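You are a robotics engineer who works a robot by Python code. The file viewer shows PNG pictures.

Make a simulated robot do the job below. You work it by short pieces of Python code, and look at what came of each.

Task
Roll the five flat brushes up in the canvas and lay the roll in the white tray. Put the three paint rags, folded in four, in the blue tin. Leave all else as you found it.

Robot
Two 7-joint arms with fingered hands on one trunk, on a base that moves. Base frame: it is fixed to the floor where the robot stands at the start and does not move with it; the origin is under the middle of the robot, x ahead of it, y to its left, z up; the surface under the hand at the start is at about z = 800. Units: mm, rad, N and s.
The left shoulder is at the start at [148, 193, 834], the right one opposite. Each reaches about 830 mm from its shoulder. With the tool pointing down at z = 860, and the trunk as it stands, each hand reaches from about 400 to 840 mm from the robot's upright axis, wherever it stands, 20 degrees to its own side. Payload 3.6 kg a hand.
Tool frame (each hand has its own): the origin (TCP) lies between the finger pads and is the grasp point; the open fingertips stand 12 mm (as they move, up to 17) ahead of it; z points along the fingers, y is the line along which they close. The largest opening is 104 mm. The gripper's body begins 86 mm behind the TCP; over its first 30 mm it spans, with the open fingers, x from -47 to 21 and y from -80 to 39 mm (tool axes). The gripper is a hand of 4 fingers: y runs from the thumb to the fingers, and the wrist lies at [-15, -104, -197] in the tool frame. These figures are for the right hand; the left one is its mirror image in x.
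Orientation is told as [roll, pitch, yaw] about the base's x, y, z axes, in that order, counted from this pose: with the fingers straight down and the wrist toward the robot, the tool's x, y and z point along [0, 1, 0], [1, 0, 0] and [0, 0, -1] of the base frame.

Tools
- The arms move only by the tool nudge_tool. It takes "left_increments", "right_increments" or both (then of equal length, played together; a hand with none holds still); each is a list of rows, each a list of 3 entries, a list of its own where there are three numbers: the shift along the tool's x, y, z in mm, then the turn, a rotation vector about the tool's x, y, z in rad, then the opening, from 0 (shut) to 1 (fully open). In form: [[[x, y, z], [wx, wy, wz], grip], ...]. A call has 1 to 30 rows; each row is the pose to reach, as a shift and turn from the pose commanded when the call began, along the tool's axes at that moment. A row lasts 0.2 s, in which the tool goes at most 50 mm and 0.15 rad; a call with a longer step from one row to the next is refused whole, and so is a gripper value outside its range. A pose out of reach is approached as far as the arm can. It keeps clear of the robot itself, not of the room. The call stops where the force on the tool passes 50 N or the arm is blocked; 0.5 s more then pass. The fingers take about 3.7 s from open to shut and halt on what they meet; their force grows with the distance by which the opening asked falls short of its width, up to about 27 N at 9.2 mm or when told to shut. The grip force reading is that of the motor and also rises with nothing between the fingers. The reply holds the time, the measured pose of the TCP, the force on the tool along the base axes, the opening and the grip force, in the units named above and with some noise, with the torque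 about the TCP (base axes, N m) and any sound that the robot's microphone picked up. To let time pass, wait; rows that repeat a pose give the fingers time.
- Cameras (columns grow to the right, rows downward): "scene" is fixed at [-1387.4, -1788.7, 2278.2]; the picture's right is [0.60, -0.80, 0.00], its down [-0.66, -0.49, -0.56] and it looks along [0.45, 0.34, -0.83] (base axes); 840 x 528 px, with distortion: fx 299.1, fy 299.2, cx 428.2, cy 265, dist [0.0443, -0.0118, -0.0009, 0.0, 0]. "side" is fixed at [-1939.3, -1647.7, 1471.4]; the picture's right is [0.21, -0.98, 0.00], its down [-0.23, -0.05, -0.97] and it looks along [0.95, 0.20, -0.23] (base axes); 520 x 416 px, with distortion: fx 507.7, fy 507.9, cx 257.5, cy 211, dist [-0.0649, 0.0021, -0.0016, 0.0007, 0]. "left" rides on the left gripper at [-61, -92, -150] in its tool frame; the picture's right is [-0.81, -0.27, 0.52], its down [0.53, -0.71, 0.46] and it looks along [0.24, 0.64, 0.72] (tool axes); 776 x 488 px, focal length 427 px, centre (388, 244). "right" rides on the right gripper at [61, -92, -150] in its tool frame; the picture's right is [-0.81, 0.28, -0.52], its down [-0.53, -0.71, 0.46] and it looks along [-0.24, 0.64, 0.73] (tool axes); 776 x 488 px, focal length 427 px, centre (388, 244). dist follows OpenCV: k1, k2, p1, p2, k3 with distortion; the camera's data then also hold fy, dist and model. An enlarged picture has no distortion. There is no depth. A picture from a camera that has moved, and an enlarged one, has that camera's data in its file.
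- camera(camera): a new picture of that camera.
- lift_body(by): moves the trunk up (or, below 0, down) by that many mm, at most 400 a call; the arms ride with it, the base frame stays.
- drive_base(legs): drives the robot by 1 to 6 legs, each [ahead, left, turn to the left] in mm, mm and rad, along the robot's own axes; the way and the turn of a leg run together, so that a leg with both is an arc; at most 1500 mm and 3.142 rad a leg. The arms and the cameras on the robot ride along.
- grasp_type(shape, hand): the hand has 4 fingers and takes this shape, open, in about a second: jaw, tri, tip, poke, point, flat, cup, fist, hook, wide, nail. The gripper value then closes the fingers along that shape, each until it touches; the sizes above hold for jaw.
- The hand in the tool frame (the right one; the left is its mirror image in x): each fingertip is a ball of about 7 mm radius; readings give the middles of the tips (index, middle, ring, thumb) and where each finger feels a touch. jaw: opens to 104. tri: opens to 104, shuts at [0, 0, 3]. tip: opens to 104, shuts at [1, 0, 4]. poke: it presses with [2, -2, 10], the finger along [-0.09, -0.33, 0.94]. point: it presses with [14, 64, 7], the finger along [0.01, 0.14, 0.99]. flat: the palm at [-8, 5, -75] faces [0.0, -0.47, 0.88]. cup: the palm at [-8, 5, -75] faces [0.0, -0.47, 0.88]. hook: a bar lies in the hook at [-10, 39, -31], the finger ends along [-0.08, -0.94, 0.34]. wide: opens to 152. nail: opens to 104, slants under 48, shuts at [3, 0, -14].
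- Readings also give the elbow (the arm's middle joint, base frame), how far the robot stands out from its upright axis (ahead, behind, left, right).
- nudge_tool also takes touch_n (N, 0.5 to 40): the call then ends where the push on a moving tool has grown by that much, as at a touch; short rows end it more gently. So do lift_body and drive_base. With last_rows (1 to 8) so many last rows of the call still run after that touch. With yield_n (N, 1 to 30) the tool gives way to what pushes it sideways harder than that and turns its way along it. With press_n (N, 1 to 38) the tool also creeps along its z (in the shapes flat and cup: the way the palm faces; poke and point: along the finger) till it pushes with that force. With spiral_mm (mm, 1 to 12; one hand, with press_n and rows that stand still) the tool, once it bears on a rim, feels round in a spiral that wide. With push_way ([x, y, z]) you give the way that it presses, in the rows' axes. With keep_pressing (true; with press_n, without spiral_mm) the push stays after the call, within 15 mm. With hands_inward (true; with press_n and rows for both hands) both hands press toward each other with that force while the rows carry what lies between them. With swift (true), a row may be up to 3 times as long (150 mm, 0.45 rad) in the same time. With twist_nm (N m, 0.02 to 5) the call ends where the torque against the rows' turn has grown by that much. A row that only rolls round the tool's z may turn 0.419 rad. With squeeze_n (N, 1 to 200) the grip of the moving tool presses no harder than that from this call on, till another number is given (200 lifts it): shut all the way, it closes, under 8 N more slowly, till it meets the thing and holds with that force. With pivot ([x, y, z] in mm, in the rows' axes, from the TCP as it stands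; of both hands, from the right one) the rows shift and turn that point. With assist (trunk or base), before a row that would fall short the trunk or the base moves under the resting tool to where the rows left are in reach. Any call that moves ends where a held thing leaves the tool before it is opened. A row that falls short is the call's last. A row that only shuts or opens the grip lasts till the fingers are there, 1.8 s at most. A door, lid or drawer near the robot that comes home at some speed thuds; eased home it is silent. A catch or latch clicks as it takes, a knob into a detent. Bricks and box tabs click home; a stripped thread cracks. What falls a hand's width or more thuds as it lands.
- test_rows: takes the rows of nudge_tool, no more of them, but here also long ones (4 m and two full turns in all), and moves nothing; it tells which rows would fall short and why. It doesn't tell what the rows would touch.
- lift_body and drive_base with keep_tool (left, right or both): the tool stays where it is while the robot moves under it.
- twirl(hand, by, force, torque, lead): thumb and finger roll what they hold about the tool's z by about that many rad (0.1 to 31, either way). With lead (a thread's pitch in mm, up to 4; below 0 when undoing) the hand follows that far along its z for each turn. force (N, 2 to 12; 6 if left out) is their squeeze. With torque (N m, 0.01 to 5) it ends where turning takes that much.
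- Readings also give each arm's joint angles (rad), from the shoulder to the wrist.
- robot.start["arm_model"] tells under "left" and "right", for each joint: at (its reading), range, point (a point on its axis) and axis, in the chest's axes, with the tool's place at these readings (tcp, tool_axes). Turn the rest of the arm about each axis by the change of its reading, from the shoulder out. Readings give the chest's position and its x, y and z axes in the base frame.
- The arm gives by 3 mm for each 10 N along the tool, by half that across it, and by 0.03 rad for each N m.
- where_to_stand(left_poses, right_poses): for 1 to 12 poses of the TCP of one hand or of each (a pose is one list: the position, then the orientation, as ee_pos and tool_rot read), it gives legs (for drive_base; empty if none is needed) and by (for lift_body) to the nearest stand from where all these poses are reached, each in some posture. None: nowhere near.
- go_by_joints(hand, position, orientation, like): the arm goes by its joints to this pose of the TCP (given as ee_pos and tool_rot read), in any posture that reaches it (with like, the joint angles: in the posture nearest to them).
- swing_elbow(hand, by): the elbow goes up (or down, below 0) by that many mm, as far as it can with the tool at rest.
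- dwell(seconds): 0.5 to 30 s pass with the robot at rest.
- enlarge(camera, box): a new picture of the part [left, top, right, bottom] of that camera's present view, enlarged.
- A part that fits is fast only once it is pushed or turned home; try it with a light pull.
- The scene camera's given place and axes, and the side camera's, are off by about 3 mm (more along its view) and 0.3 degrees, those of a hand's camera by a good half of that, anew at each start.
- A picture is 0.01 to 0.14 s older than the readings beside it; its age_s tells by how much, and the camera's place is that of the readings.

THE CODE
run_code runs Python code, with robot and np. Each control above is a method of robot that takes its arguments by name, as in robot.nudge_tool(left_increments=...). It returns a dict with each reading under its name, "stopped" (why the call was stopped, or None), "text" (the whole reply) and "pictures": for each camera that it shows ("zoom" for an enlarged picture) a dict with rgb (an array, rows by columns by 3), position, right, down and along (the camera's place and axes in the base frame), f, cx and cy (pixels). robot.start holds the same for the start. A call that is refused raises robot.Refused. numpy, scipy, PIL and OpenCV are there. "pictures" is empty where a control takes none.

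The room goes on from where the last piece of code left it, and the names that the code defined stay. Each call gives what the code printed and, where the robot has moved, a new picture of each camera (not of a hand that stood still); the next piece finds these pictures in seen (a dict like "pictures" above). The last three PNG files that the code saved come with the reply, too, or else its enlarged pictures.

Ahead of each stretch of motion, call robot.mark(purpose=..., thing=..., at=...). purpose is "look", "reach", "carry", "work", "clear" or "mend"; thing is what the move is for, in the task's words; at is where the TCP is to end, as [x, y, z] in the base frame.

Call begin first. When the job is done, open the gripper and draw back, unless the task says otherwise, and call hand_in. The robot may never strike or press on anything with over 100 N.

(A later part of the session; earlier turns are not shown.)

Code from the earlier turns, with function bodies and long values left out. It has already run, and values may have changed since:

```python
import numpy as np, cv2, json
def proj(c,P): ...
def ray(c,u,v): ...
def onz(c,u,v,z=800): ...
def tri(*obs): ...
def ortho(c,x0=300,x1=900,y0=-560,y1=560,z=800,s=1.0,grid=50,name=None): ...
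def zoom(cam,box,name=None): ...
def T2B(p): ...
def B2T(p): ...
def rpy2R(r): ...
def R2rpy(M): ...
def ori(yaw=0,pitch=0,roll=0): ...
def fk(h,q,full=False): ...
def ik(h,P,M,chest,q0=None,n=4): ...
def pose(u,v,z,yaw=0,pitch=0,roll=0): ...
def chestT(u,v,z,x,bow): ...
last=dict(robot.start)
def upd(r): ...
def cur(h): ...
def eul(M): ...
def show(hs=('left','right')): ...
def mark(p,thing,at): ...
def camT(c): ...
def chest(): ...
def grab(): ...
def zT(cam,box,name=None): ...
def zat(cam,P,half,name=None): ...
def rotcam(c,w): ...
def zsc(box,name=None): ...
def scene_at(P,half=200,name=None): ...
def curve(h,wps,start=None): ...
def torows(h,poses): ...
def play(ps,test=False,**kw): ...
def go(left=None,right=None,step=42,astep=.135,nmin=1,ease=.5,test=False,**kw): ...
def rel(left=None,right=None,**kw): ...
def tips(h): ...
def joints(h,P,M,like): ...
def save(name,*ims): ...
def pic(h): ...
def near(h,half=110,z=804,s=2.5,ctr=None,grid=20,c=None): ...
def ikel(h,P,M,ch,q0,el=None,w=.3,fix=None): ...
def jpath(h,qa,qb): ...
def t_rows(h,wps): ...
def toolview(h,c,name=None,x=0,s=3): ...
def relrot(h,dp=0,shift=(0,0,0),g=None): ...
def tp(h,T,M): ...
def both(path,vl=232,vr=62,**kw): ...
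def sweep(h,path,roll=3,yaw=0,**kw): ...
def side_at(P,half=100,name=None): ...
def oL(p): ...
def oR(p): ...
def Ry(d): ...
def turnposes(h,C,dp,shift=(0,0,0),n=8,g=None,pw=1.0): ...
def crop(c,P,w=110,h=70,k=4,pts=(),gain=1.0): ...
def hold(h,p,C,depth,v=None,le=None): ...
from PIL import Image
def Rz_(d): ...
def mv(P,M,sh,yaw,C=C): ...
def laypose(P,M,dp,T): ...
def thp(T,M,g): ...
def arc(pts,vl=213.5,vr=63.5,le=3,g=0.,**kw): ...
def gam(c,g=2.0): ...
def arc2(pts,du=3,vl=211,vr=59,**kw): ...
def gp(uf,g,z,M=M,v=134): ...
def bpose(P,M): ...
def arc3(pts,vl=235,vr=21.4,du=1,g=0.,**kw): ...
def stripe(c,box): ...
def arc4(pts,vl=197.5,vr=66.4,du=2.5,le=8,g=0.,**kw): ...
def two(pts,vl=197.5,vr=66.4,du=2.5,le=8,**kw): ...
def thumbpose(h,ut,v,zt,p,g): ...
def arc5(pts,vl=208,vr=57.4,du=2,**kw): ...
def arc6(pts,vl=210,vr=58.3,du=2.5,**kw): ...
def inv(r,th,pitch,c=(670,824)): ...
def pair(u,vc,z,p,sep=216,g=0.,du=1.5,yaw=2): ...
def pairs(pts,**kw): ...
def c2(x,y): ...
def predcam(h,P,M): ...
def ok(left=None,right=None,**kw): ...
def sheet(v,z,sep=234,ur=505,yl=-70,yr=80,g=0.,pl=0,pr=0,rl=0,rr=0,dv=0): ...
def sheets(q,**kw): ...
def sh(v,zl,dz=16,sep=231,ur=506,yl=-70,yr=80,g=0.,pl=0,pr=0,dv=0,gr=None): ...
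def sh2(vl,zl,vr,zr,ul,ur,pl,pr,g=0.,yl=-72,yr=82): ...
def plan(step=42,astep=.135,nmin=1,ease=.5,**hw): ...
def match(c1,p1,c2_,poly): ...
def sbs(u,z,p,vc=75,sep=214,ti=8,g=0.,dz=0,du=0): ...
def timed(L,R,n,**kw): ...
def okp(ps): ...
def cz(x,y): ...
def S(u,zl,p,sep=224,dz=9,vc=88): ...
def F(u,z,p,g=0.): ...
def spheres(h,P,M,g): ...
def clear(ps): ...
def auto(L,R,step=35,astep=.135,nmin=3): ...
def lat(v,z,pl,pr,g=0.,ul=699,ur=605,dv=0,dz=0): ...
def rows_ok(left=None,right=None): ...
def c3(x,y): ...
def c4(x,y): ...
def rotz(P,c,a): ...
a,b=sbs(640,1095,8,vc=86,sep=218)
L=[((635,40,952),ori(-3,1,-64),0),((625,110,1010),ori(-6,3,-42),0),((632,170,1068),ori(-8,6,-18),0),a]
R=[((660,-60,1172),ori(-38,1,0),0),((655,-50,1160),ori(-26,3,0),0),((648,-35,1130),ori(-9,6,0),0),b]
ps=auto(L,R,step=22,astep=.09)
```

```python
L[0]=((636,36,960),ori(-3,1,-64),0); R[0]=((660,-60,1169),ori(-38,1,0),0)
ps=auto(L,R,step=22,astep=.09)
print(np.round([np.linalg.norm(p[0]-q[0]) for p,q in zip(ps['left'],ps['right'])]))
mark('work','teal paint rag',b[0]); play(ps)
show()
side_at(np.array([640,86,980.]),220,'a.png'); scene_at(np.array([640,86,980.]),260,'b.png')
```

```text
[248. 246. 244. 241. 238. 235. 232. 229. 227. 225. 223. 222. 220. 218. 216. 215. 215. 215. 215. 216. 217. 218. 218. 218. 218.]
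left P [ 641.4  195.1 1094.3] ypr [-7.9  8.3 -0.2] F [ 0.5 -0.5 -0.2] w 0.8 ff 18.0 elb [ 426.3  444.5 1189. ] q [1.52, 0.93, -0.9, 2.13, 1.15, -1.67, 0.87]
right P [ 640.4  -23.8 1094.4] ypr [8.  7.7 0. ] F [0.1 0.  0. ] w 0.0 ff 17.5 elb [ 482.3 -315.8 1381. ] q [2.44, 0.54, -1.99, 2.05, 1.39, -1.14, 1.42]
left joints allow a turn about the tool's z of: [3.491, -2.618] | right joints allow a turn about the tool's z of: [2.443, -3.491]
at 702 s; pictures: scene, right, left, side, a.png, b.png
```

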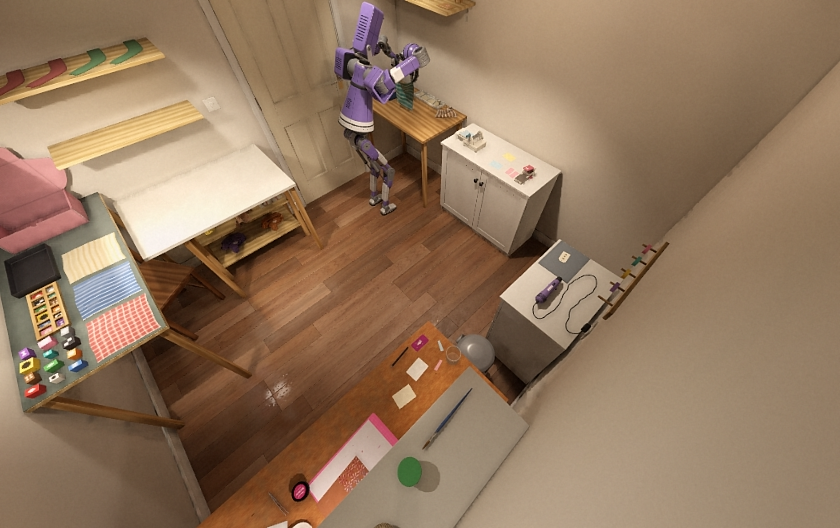

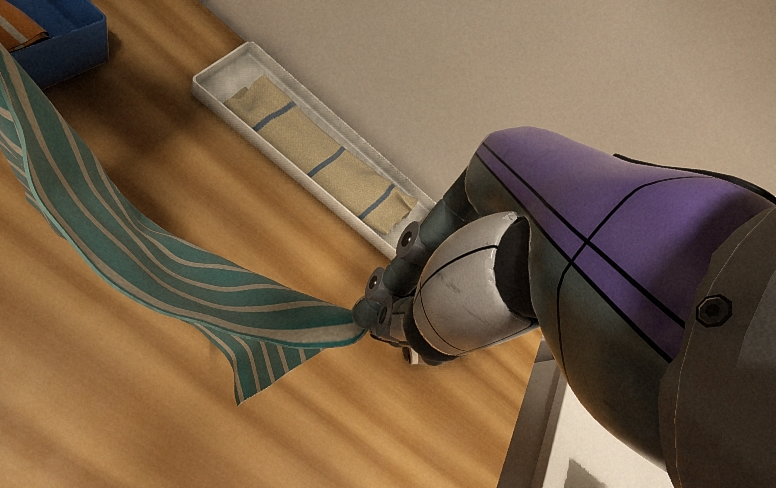

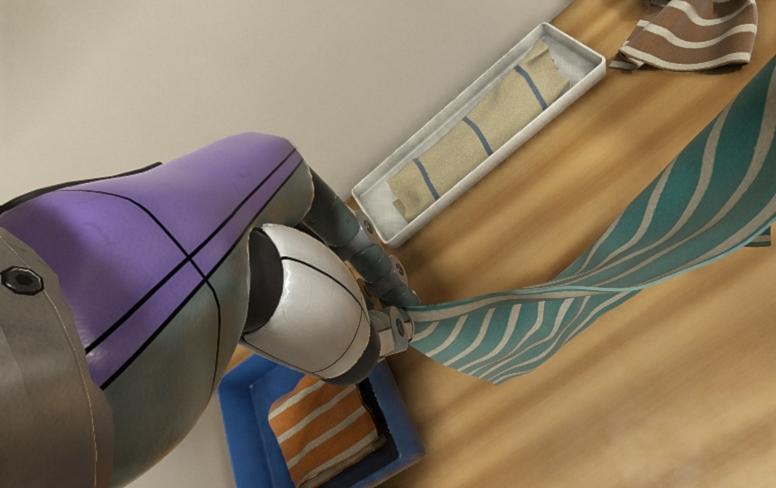

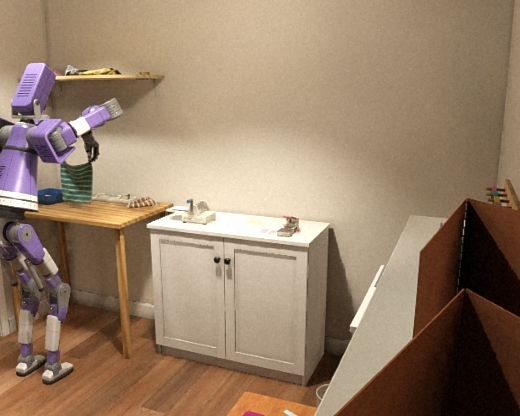

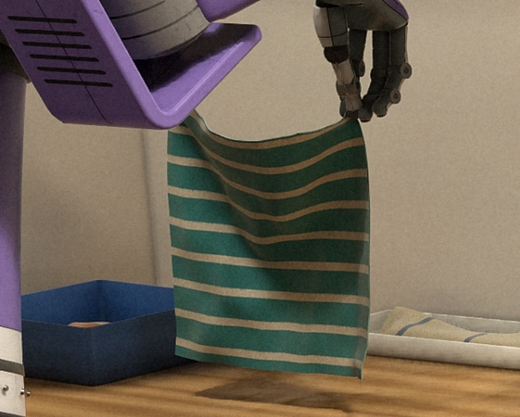

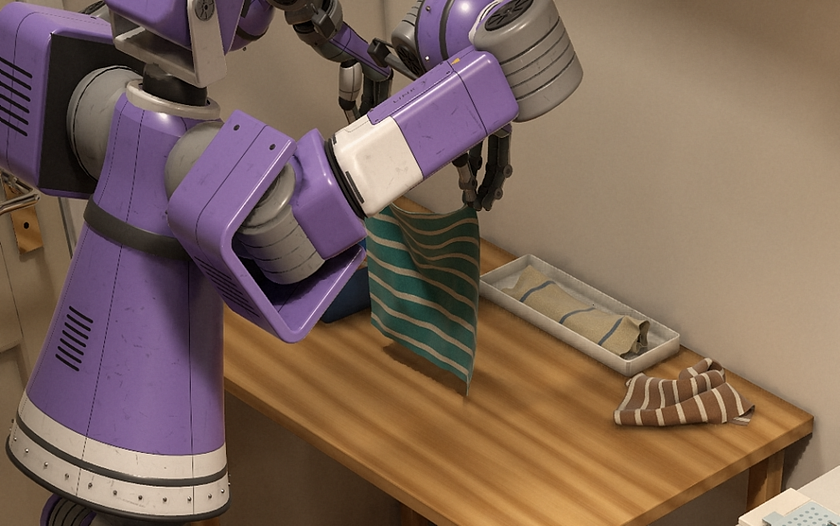

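```python
zs=side_at(np.array([640,86,980.]),220,'a.png'); cR=pic('right'); cL=pic('left')
print('hem right',tri((zs,361,378),(cR,238,405)))
print('hem left',tri((zs,175,356),(cL,497,384)))
top=[match(zs,p,cR,[(360,335),(335,346),(270,340),(200,322),(130,298),(70,240),(30,185),(15,120),(0,50)]) for p in [(330,127),(295,135),(260,141),(235,139),(210,130)]]
print(top)
pts=[cur('right')[0]]+[t[0] for t in top]+[cur('left')[0]]
print(sum(np.linalg.norm(np.array(a)-np.array(b)) for a,b in zip(pts[:-1],pts[1:])))
zat('left',cur('left')[0],40,'b.png'); zat('right',cur('right')[0],40,'c.png')
```

```text
hem right (array([618.7, -25.7, 845. ]), [np.float64(1.5076213268901548), np.float64(1.5076213268903504)])
hem left (array([648.4, 218.5, 841.1]), [np.float64(2.5645620085589074), np.float64(2.5645620085590775)])
[(array([ 624.1,  -10.4, 1078.4]), np.float64(0.2)), (array([ 610.2,   18.4, 1071.5]), np.float64(0.1)), (array([ 600.1,   50.5, 1065.6]), np.float64(0.1)), (array([ 598.4,   77.8, 1066.3]), np.float64(0.1)), (array([ 606.7,  114.3, 1071.6]), np.float64(0.1))]
249.37419271534404
at 702 s; pictures: a.png, b.png, c.png
```

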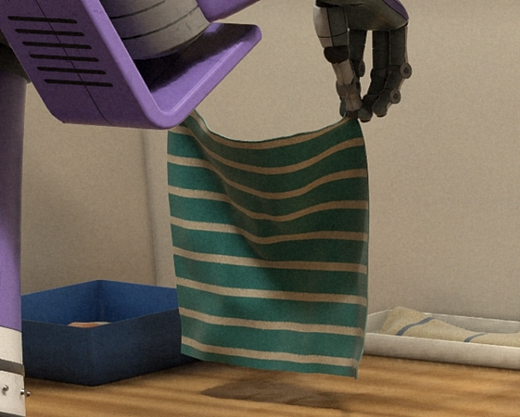

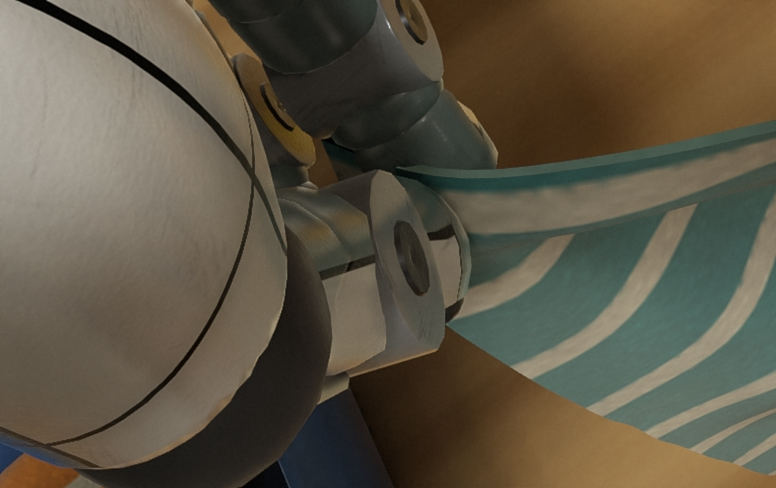

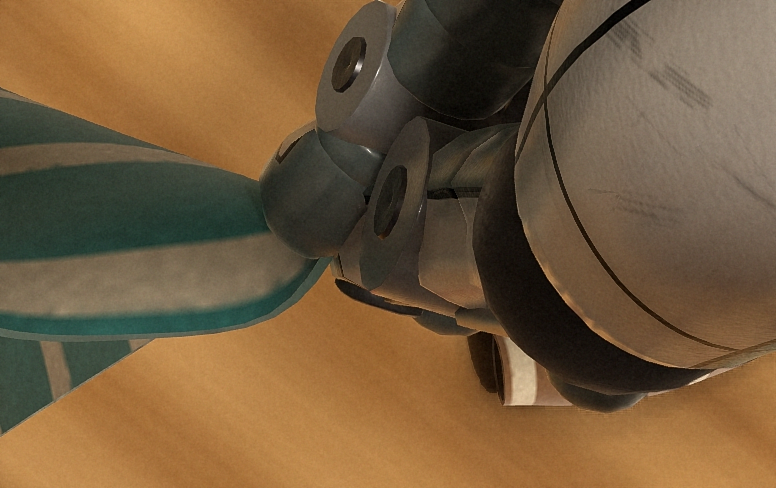

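```python
def S2(u,zl,p,sep=236,dz=3,vc=87): return sbs(u,zl-dz,p,vc=vc,sep=sep,dz=dz)
q=[S2(600,1073,14,232),S2(612,1049,13),S2(662,1012,10),S2(722,967,6),S2(762,933,3),S2(774,924,2)]
if ok([a for a,b in q],[b for a,b in q],step=20):
    mark('work','teal paint rag',q[-1][1][0]); sheets(q,step=20)
show()
cR=pic('right'); cL=pic('left')
save('a.png',ortho(cL,540,820,-90,270,z=802,s=2),ortho(cR,540,820,-90,270,z=802,s=2))
side_at(np.array([690,86,850.]),200,'b.png'); scene_at(np.array([690,86,850.]),260,'c.png')
```

```text
left P [773.9 204.9 924.7] ypr [-8.4  2.   0. ] F [ 0.3 -0.7  0. ] w 0.8 ff 18.1 elb [ 441.   397.4 1116. ] q [1.29, 0.73, -1.03, 1.57, 0.79, -1.13, 0.61]
right P [772.4 -30.7 920.4] ypr [ 8.   2.6 -0. ] F [0.1 0.3 0.1] w 0.0 ff 18.3 elb [ 533.4 -266.8 1260. ] q [2.0, 0.37, -2.12, 1.5, 1.02, -0.8, 1.36]
left joints allow a turn about the tool's z of: [1.571, -2.094] | right joints allow a turn about the tool's z of: [1.571, -0.349]
at 706 s; pictures: scene, right, left, side, a.png, b.png, c.png
```

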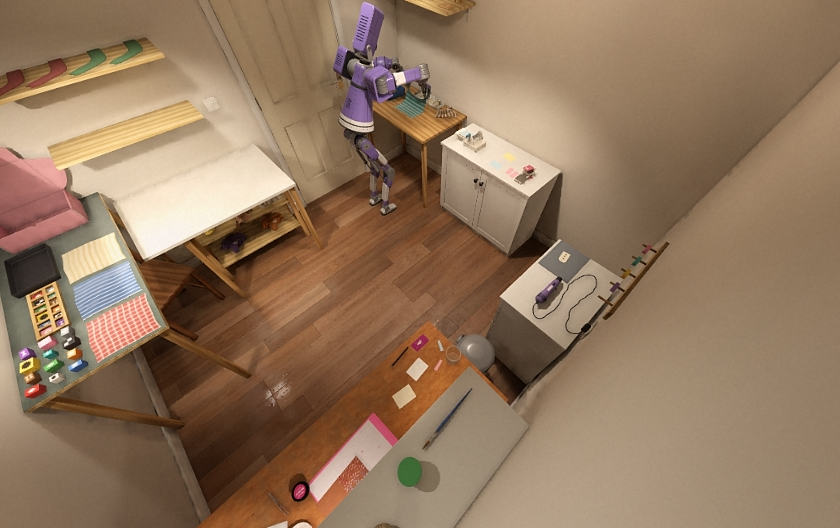

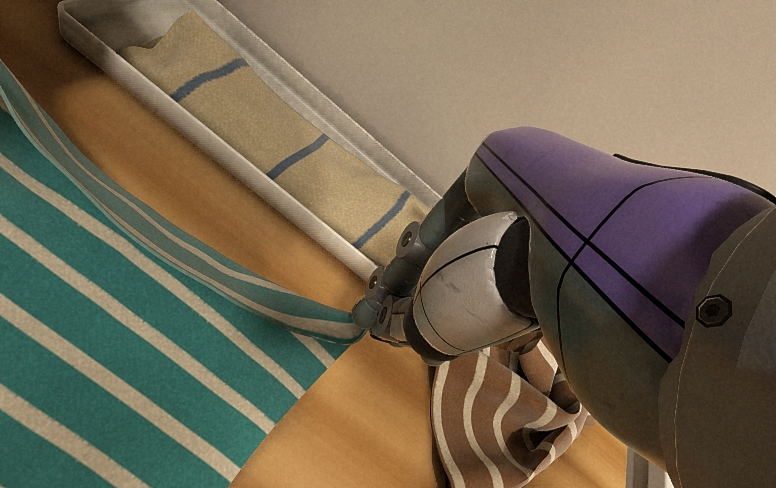

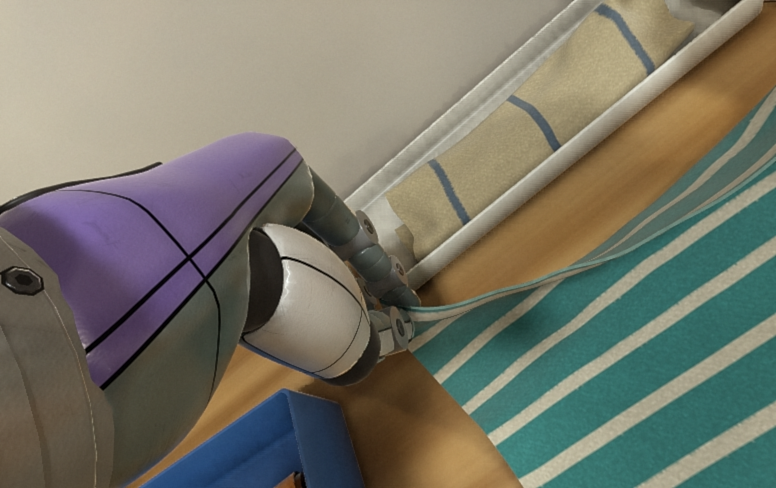

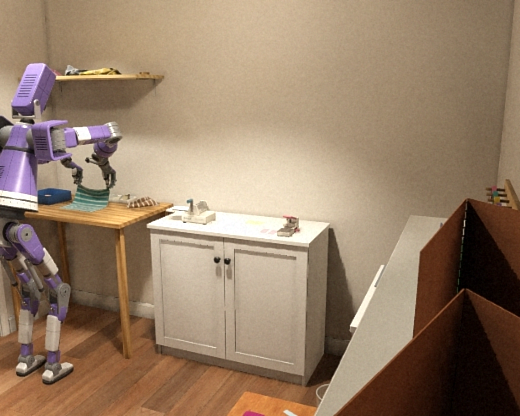

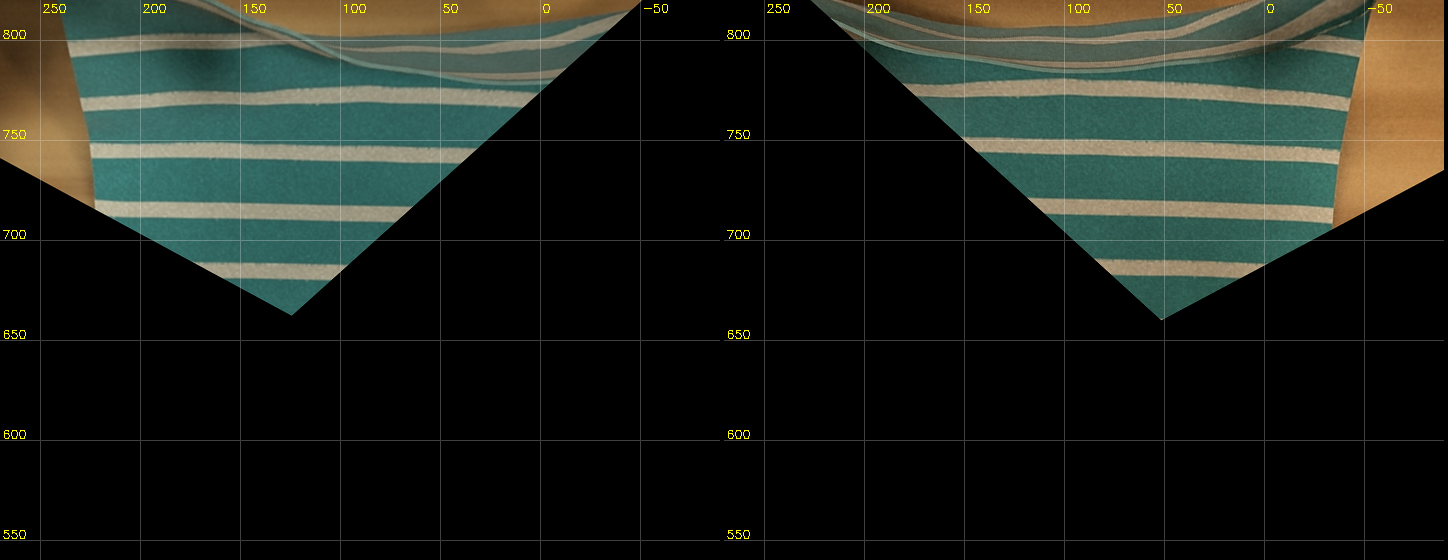

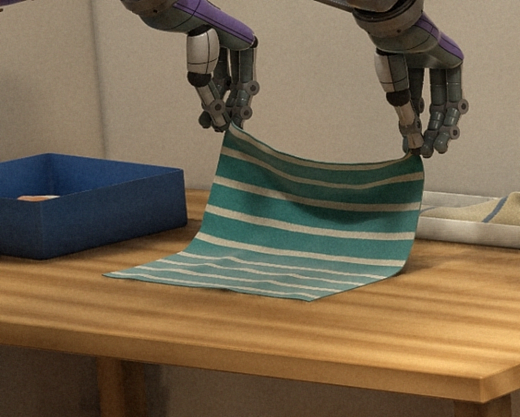

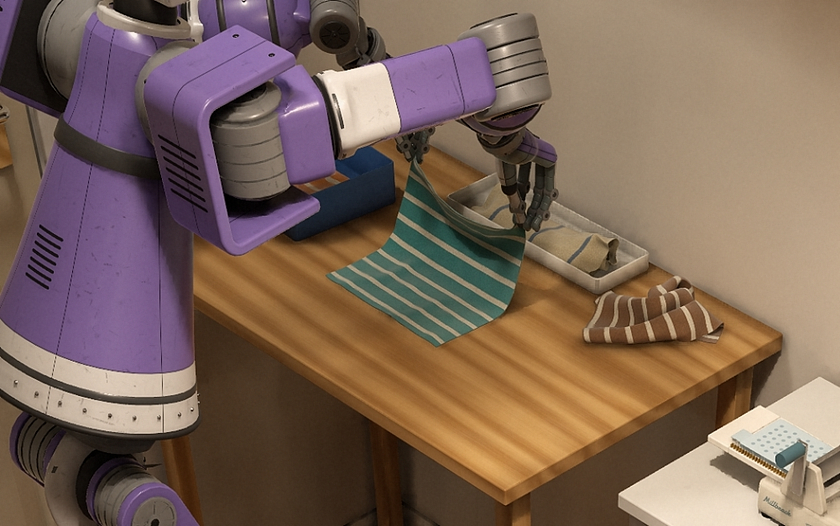

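```python
zs=side_at(np.array([690,86,850.]),200,'b.png'); zc=scene_at(np.array([690,86,850.]),260,'c.png')
print(onz(zc,327,275,802),onz(zc,439,346,802))
print(tri((zc,327,275),(zs,103,274)),tri((zc,439,346),(zs,310,301)))
print(proj(zc,cur('right')[0])[0],proj(zc,cur('left')[0])[0])
Image.fromarray(ortho(zc,540,820,-90,270,z=802,s=2.5)).save('a.png')
```

```text
[616.7 219.7 802. ] [611.9 -33.5 802. ]
(array([614.6, 219. , 803.7]), [np.float64(1.389271964106868), np.float64(1.38927196410656)]) (array([615.3, -27.1, 798.9]), [np.float64(1.7421635195873229), np.float64(1.7421635195874174)])
[520.5 219.4] [410.1 154.4]
at 706 s; pictures: b.png, c.png, a.png
```

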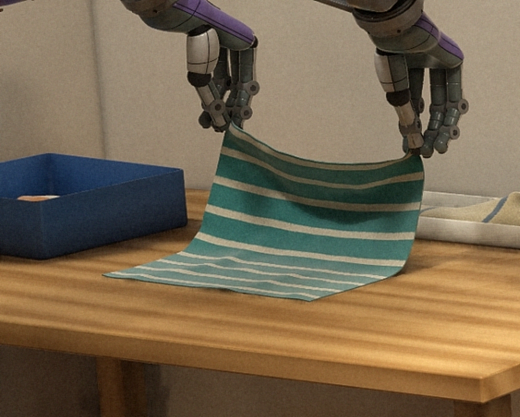

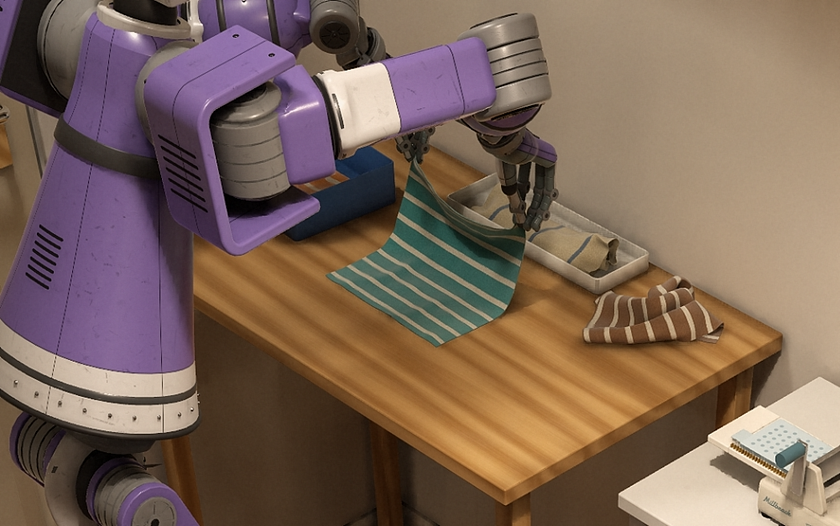

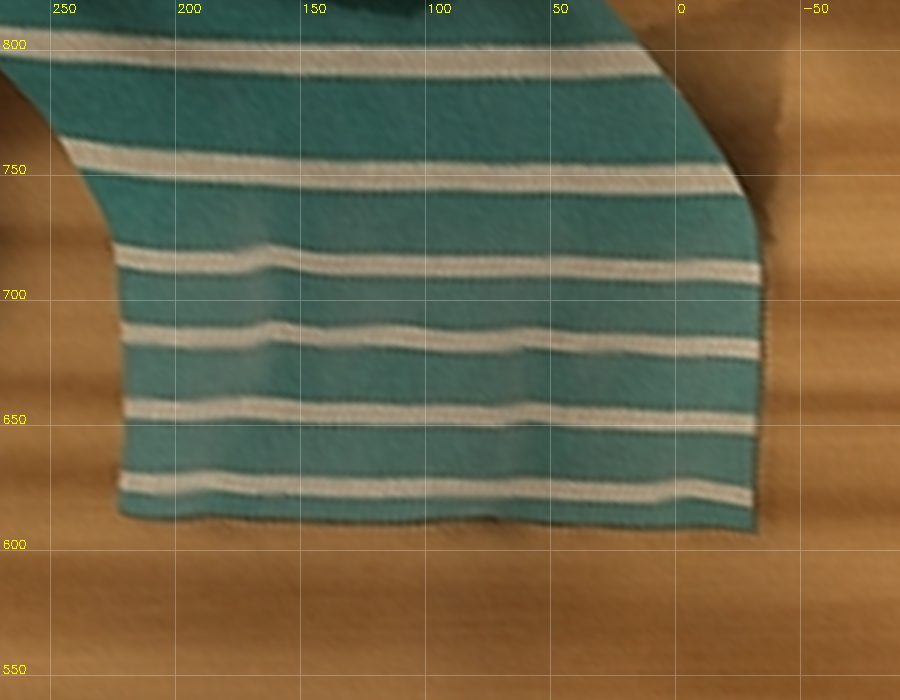

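```python
def F2(u,z,p,vc=94,sep=239,du=6,g=0.): return sbs(u-du/2,z,p,vc=vc,sep=sep,du=du,g=g)
q=[F2(738,919,-4,90,237,4),F2(699,890,-14,92,238),F2(659,850,-26),F2(632,824,-35),F2(624,817.5,-38)]
if ok([a for a,b in q],[b for a,b in q],step=18):
    mark('work','teal paint rag',q[-1][1][0]); sheets(q,step=18)
show()
cR=pic('right'); cL=pic('left')
save('a.png',ortho(cL,560,800,-90,270,z=803,s=2),ortho(cR,560,800,-90,270,z=803,s=2))
side_at(np.array([670,90,820.]),170,'b.png'); scene_at(np.array([690,86,850.]),260,'c.png')
```

```text
left P [627.4 213.1 817.5] ypr [ -8.2 -38.    0.3] F [ 0.2 -0.1 -0.5] w 0.7 ff 18.0 elb [ 227.9  428.7 1028. ] q [0.23, 0.85, -0.72, 1.91, -1.05, -0.61, 1.78]
right P [622.  -24.8 817.6] ypr [  7.9 -38.2  -0.1] F [ 2.9 -0.2  0.3] w 0.0 ff 2.8 elb [ 463.4 -300.9 1074. ] q [1.32, 0.48, -2.17, 1.87, -0.62, -1.54, 2.11]
left joints allow a turn about the tool's z of: [5.061, -3.316] | right joints allow a turn about the tool's z of: [2.793, -1.92]
at 710 s; pictures: scene, right, left, side, a.png, b.png, c.png
```

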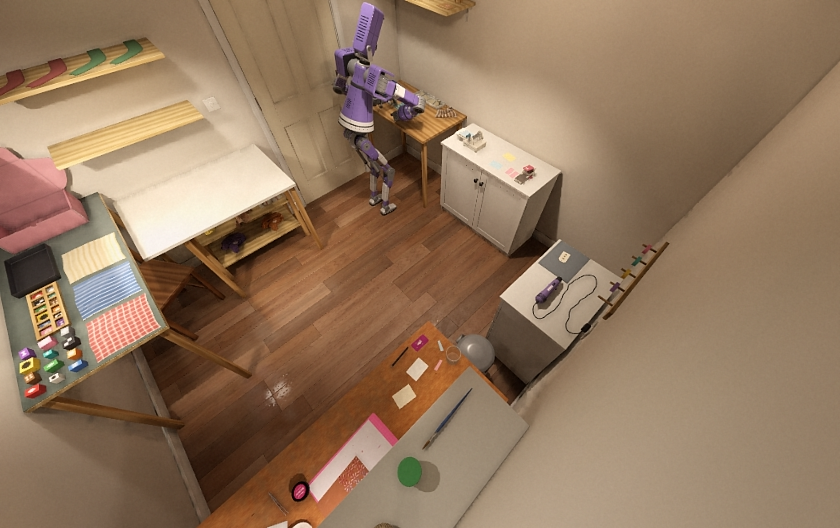

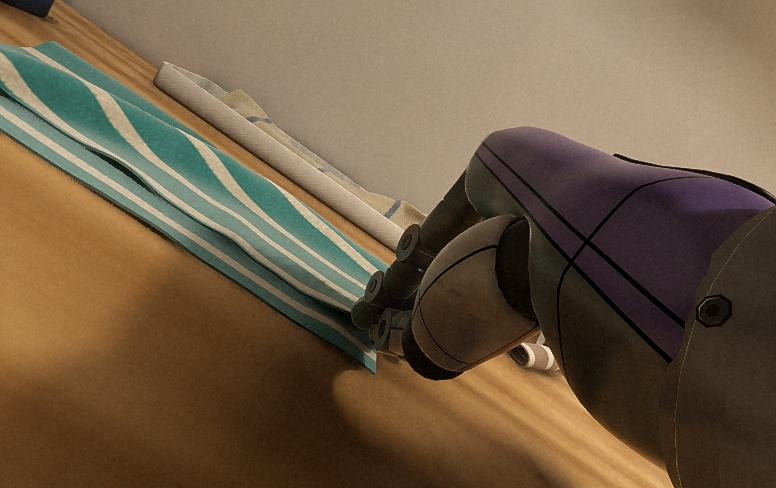

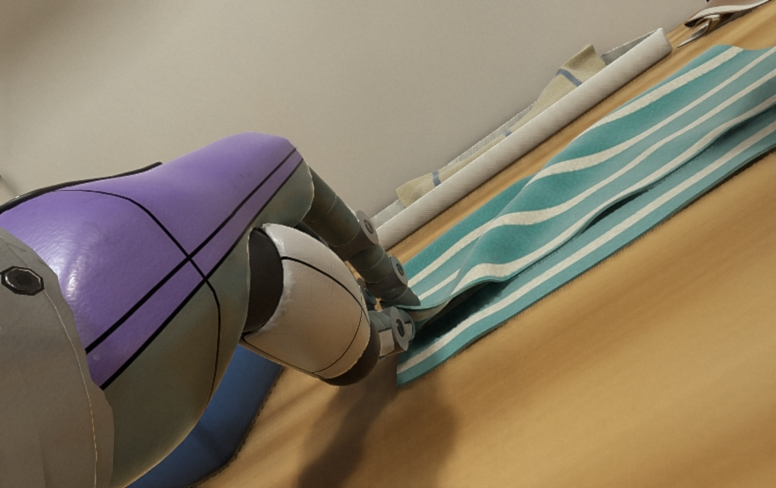

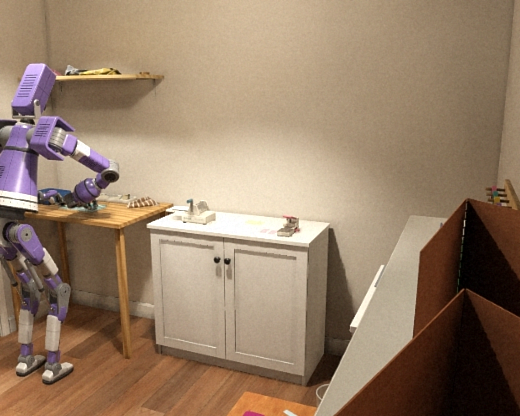

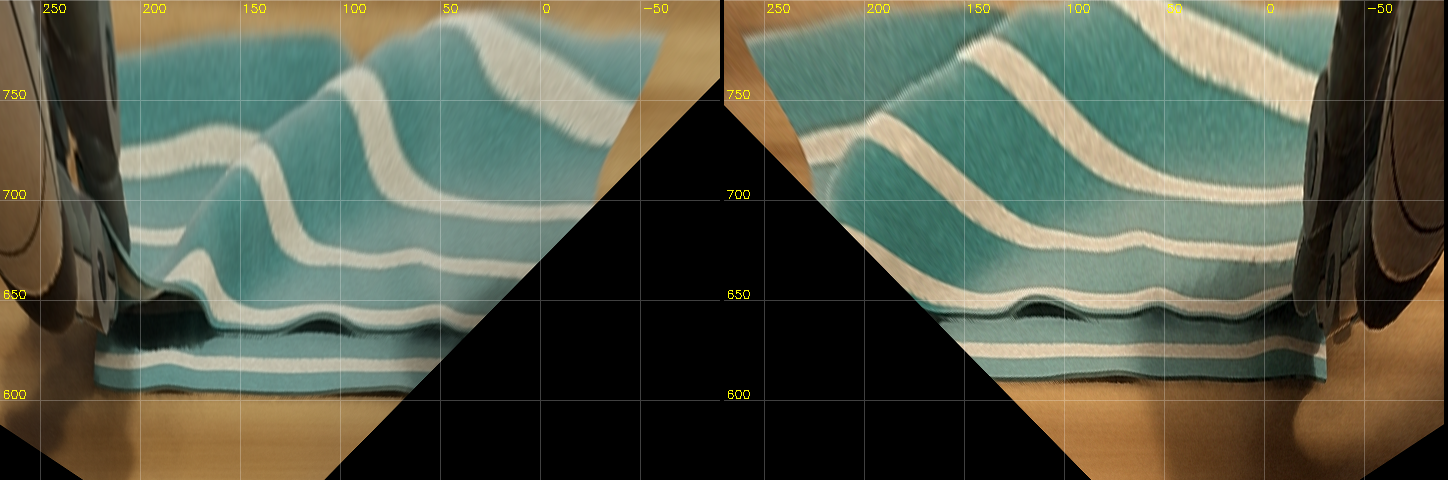

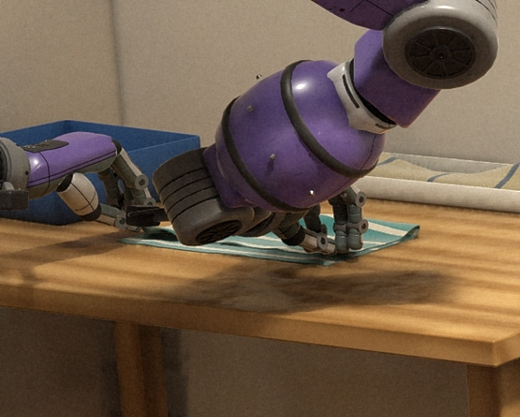

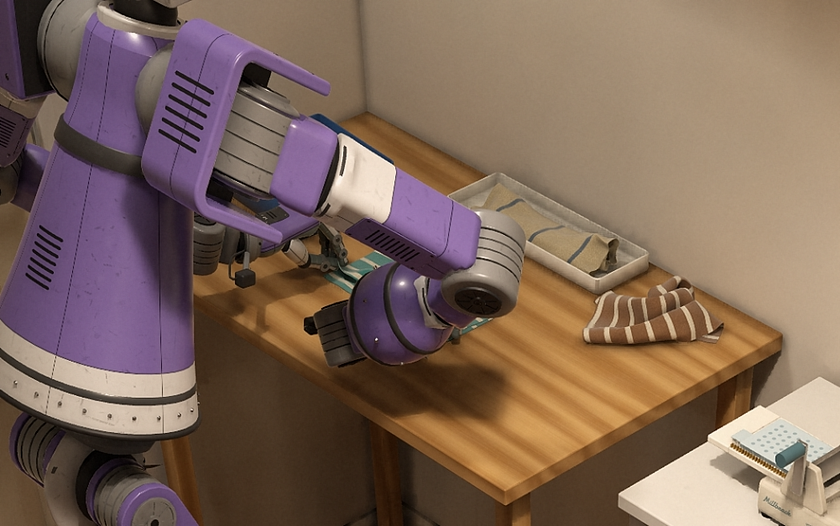

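```python
zr=zat('right',cur('right')[0],50,'a.png'); zl=zat('left',cur('left')[0]+[0,-20,0],60,'b.png'); zs=side_at(cur('right')[0]+[20,0,0],50,'c.png')
print(tips('right'),tips('left')); print(last['text'])
```

```text
[[624.  -17.8 816.2]
 [629.5 -35.8 815.8]
 [628.5 -51.7 820.4]
 [620.6 -27.7 816.6]] [[638.2 204.9 820. ]
 [633.3 223.8 818.3]
 [632.6 240.4 818.9]
 [626.9 214.  817.5]]
clock: 709.6
left_ee_pos: [655.4, 97.3, 817.5]
left_tool_rot: [0.005, -0.663, -0.323]
left_force: [0.2, -0.1, -0.5]
left_torque: [-0.04, -0.04, 0.0]
left_width: 0.7
left_finger_force: 18.0
left_shape: jaw
left_fingertips: [[-6.6, 10.9, 5.3], [11.5, 3.9, 2.1], [27.8, 1.8, -0.2], [0.9, -0.5, -0.4]]
left_joint angles: [0.232, 0.853, -0.724, 1.908, -1.054, -0.609, 1.784]
left_elbow: [301.0, 381.0, 1028.0]
right_ee_pos: [607.5, -135.8, 817.6]
right_tool_rot: [-0.002, -0.667, -0.042]
right_force: [2.8, -0.7, 0.3]
right_torque: [0.04, 0.21, 0.12]
right_width: 0.0
right_finger_force: 2.8
right_shape: jaw
right_fingertips: [[6.7, 1.5, 2.9], [-11.9, 3.6, 5.1], [-27.5, 3.9, -0.4], [-2.6, -2.0, -0.3]]
right_joint angles: [1.321, 0.482, -2.169, 1.866, -0.616, -1.536, 2.112]
right_elbow: [402.0, -379.0, 1074.0]
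left joints allow a turn about the tool's z of: [5.061, -3.316]
right joints allow a turn about the tool's z of: [2.793, -1.92]
trunk travel left (down, up): [-475.0, 61.0]
robot x, y, heading: [188.5, -20.1, -0.182]
stands out: [470.0, 260.0, 490.0, 390.0]
chest position: [213.0, -24.7, 1255.3]
chest axes: [[0.9264, -0.1655, -0.3383], [0.1758, 0.9844, 0.0], [0.333, -0.0595, 0.941]]
at 710 s; pictures: a.png, b.png, c.png
```

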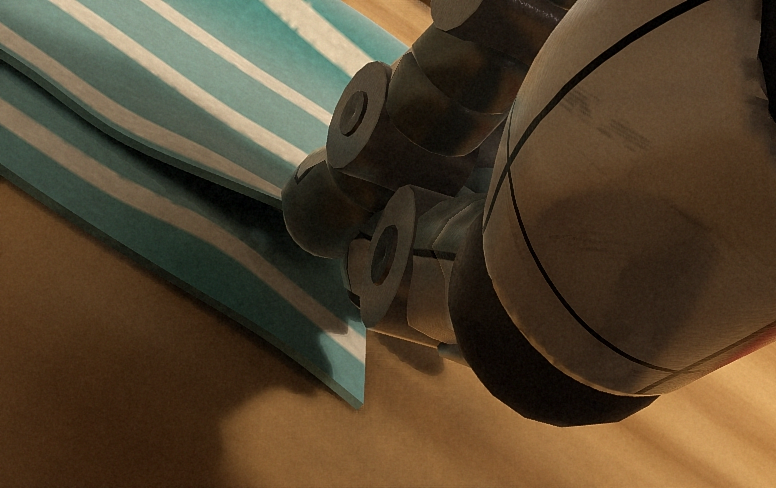

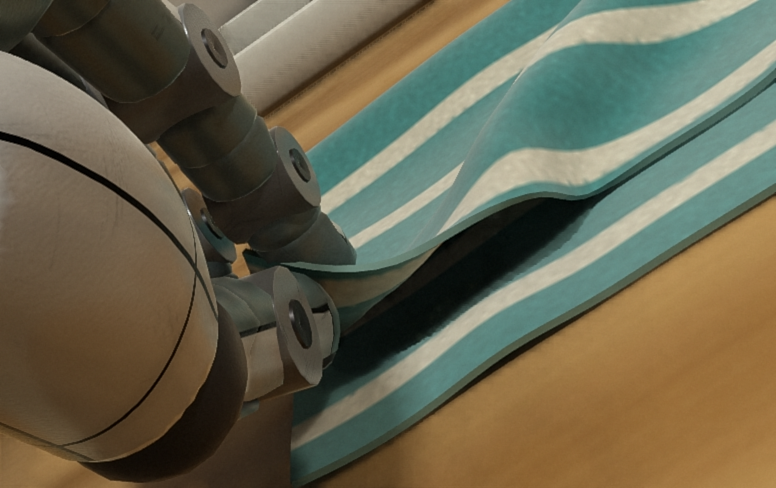

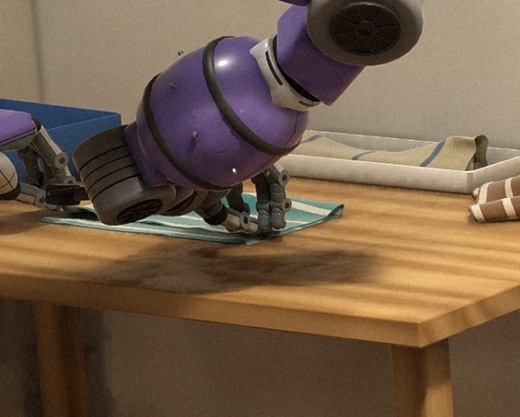

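```python
R=[((624,-22,829),ori(8,-34,0),0),((643,-13,832),ori(8,-28,0),0),((656,-8,826),ori(8,-25,0),0)]
if ok(None,R,step=12):
    mark('mend','teal paint rag',R[-1][0]); go(None,R,step=12)
show(['right']); print(tips('right'))
cR=pic('right'); cL=pic('left')
save('a.png',ortho(cL,560,800,-90,270,z=805,s=2),ortho(cR,560,800,-90,270,z=805,s=2))
zr=zat('right',np.array([640,-15,805.]),60,'b.png'); zs=side_at(np.array([650,-10,810.]),50,'c.png')
```

```text
right P [656.   -8.4 826.4] ypr [  7.7 -25.3   0.2] F [ 1.9 -0.3  0.1] w 0.0 ff 10.3 elb [ 486.2 -297.8 1107. ] q [1.45, 0.47, -2.06, 1.87, -0.25, -1.33, 1.99]
right joints allow a turn about the tool's z of: [1.745, -5.934]
[[659.2   0.7 823.9]
 [663.  -19.4 823.3]
 [663.1 -35.2 828.3]
 [654.4 -11.2 825.8]]
at 711 s; pictures: scene, right, side, a.png, b.png, c.png
```

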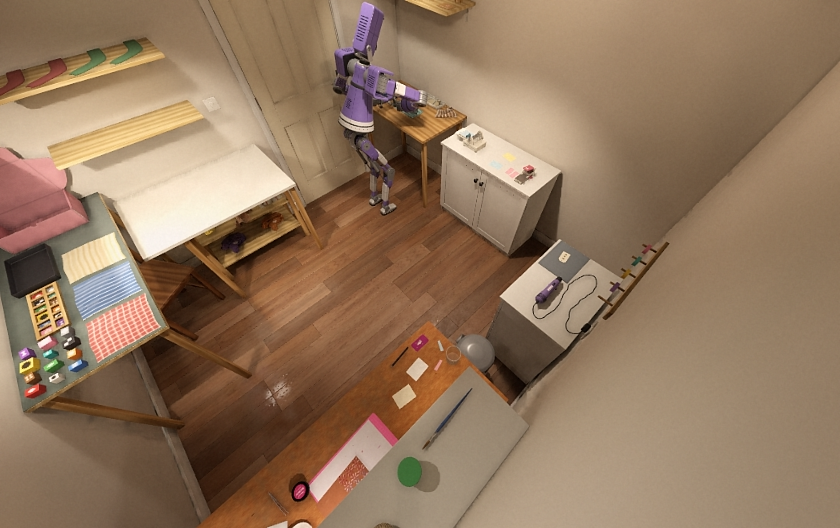

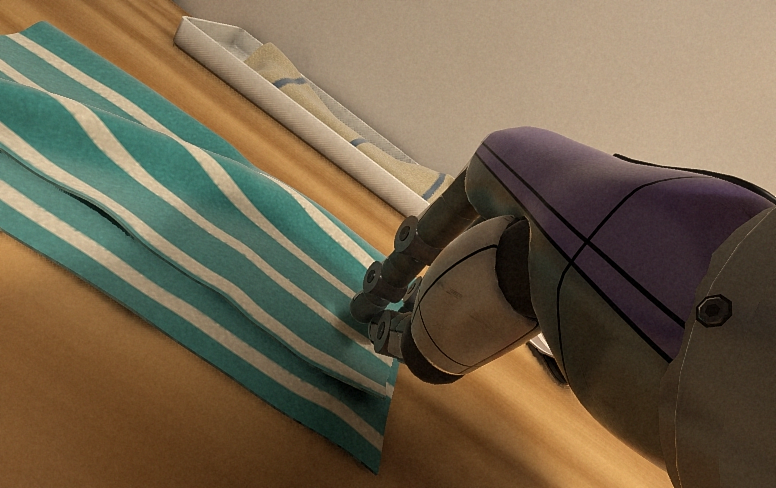

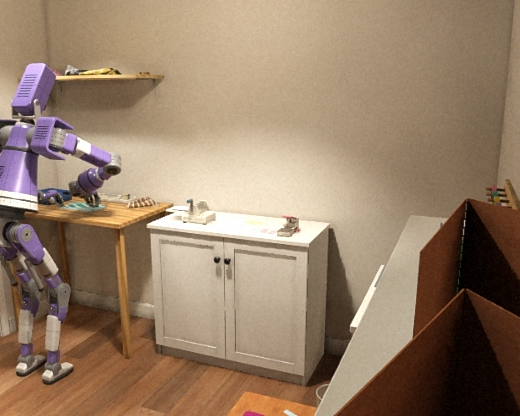

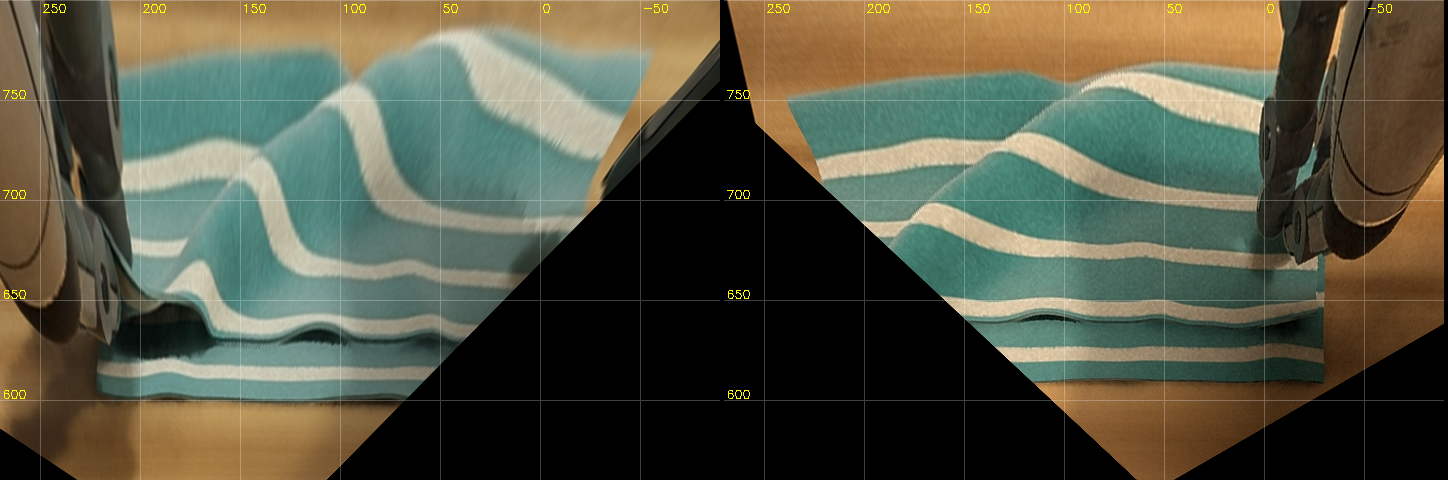

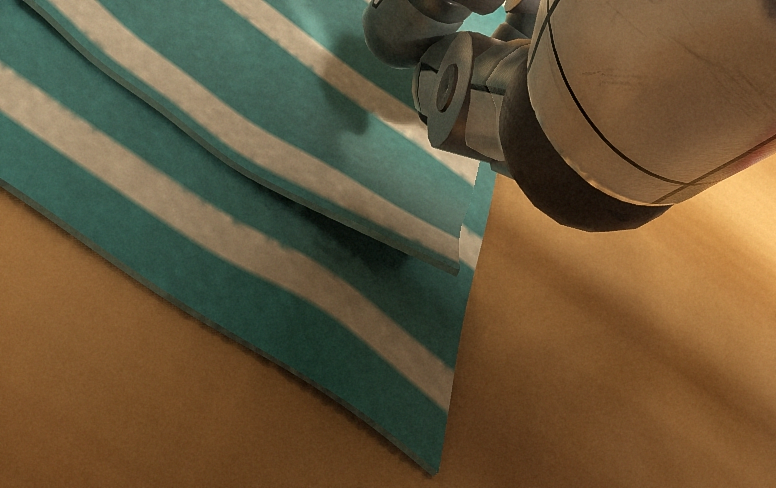

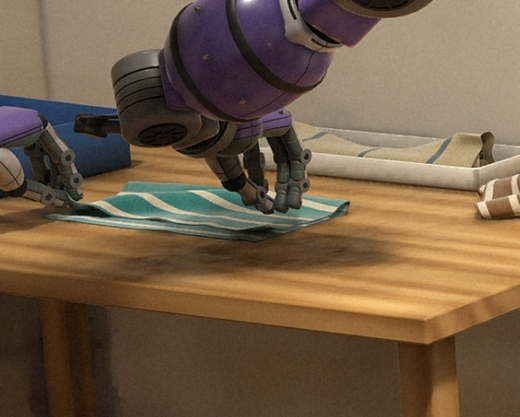

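```python
mark('mend','teal paint rag',(629,-11,814.5))
r=rel(right=[((0,0,-4),0),((0,0,-8),0),((0,0,-10),0),((0,0,-11.5),0),((0,0,-13),0),((0,0,-14),0)],touch_n=1.5)
show(['right']); print(tips('right'))
```

```text
STOP: stopped in row 6 (right hand): the force on the tool changed by as much as was asked; the commanded pose now lies on the row's line, as far along as the tool got
STOPPED stopped in row 6 (right hand): the force on the tool changed by as much as was asked; the commanded pose now lies on the row's line, as far along as the tool got
right P [656.3  -8.1 812.8] ypr [  7.7 -25.4   0.1] F [ 1.5 -0.4  1.2] w 0.0 ff 18.3 elb [ 482.3 -293.4 1098. ] q [1.42, 0.46, -2.06, 1.83, -0.28, -1.32, 2.0]
right joints allow a turn about the tool's z of: [2.094, -5.76] | stopped in row 6 (right hand): the force on the tool changed by as much as was asked; the commanded pose now lies on the row's line, as far along as the tool got
[[654.1  -4.2 810.1]
 [665.3 -18.6 809.8]
 [659.8 -35.2 813.4]
 [658.  -13.2 813.2]]
at 714 s; pictures: scene, right, side
```

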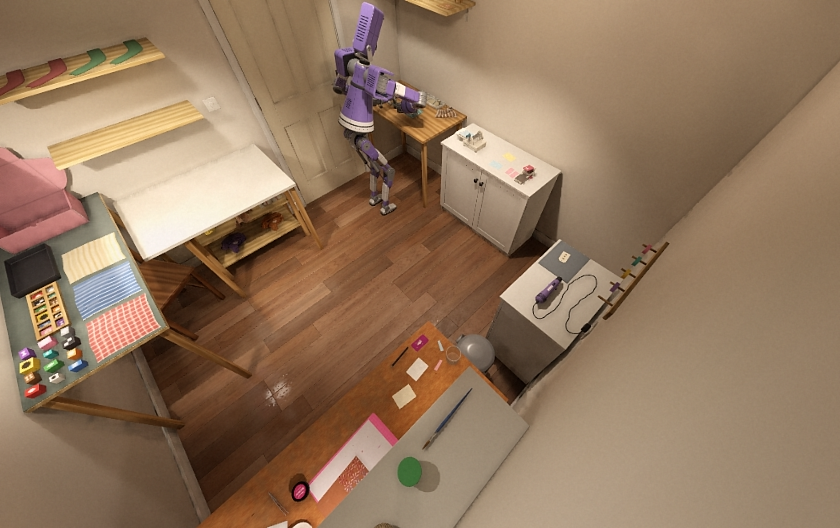

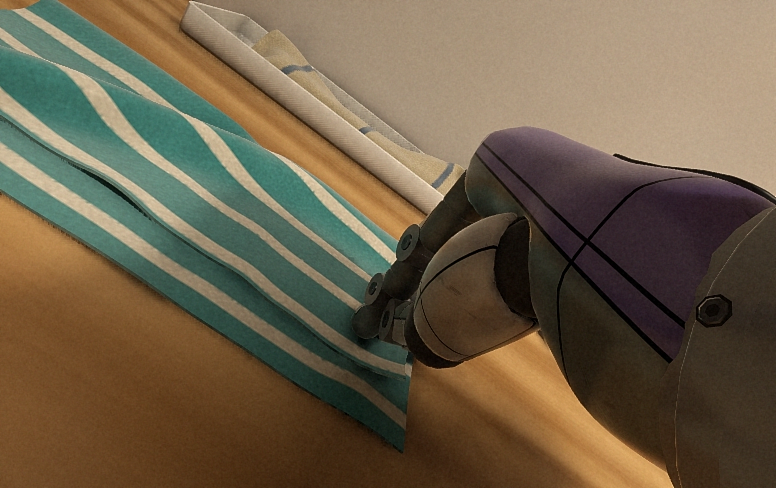

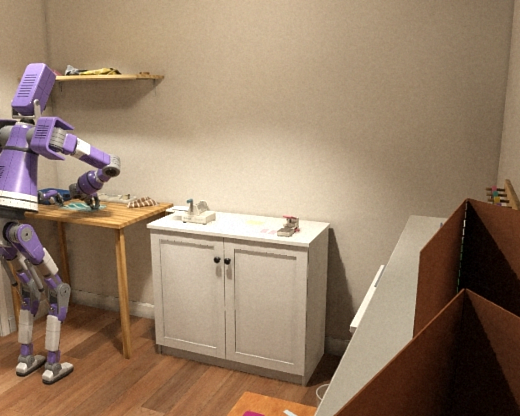

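```python
k=np.array([.1,.3,.55,.8,.95,1.])
rel(left=[(np.array([-12,1,0])*t,0) for t in k],right=[(np.array([-26,-3,0])*t+[0,0,.3],0) for t in k])
show()
cR=pic('right'); cL=pic('left')
save('a.png',ortho(cL,560,800,-90,270,z=803,s=2),ortho(cR,560,800,-90,270,z=803,s=2))
zs=side_at(np.array([650,60,810.]),120,'c.png')
```

```text
left P [616.  213.8 817.2] ypr [ -8.2 -38.    0.3] F [ 0.8 -0.1 -0.6] w 0.7 ff 18.2 elb [ 220.3  431.4 1031. ] q [0.19, 0.86, -0.72, 1.93, -1.08, -0.62, 1.8]
right P [630.1 -11.2 812.9] ypr [  7.7 -25.4   0.2] F [ 2.  -0.2  1.5] w 0.0 ff 17.9 elb [ 474.5 -300.9 1091. ] q [1.38, 0.48, -2.07, 1.9, -0.32, -1.38, 1.99]
left joints allow a turn about the tool's z of: [1.745, -2.094] | right joints allow a turn about the tool's z of: [2.618, -5.76]
at 720 s; pictures: scene, right, left, side, a.png, c.png
```

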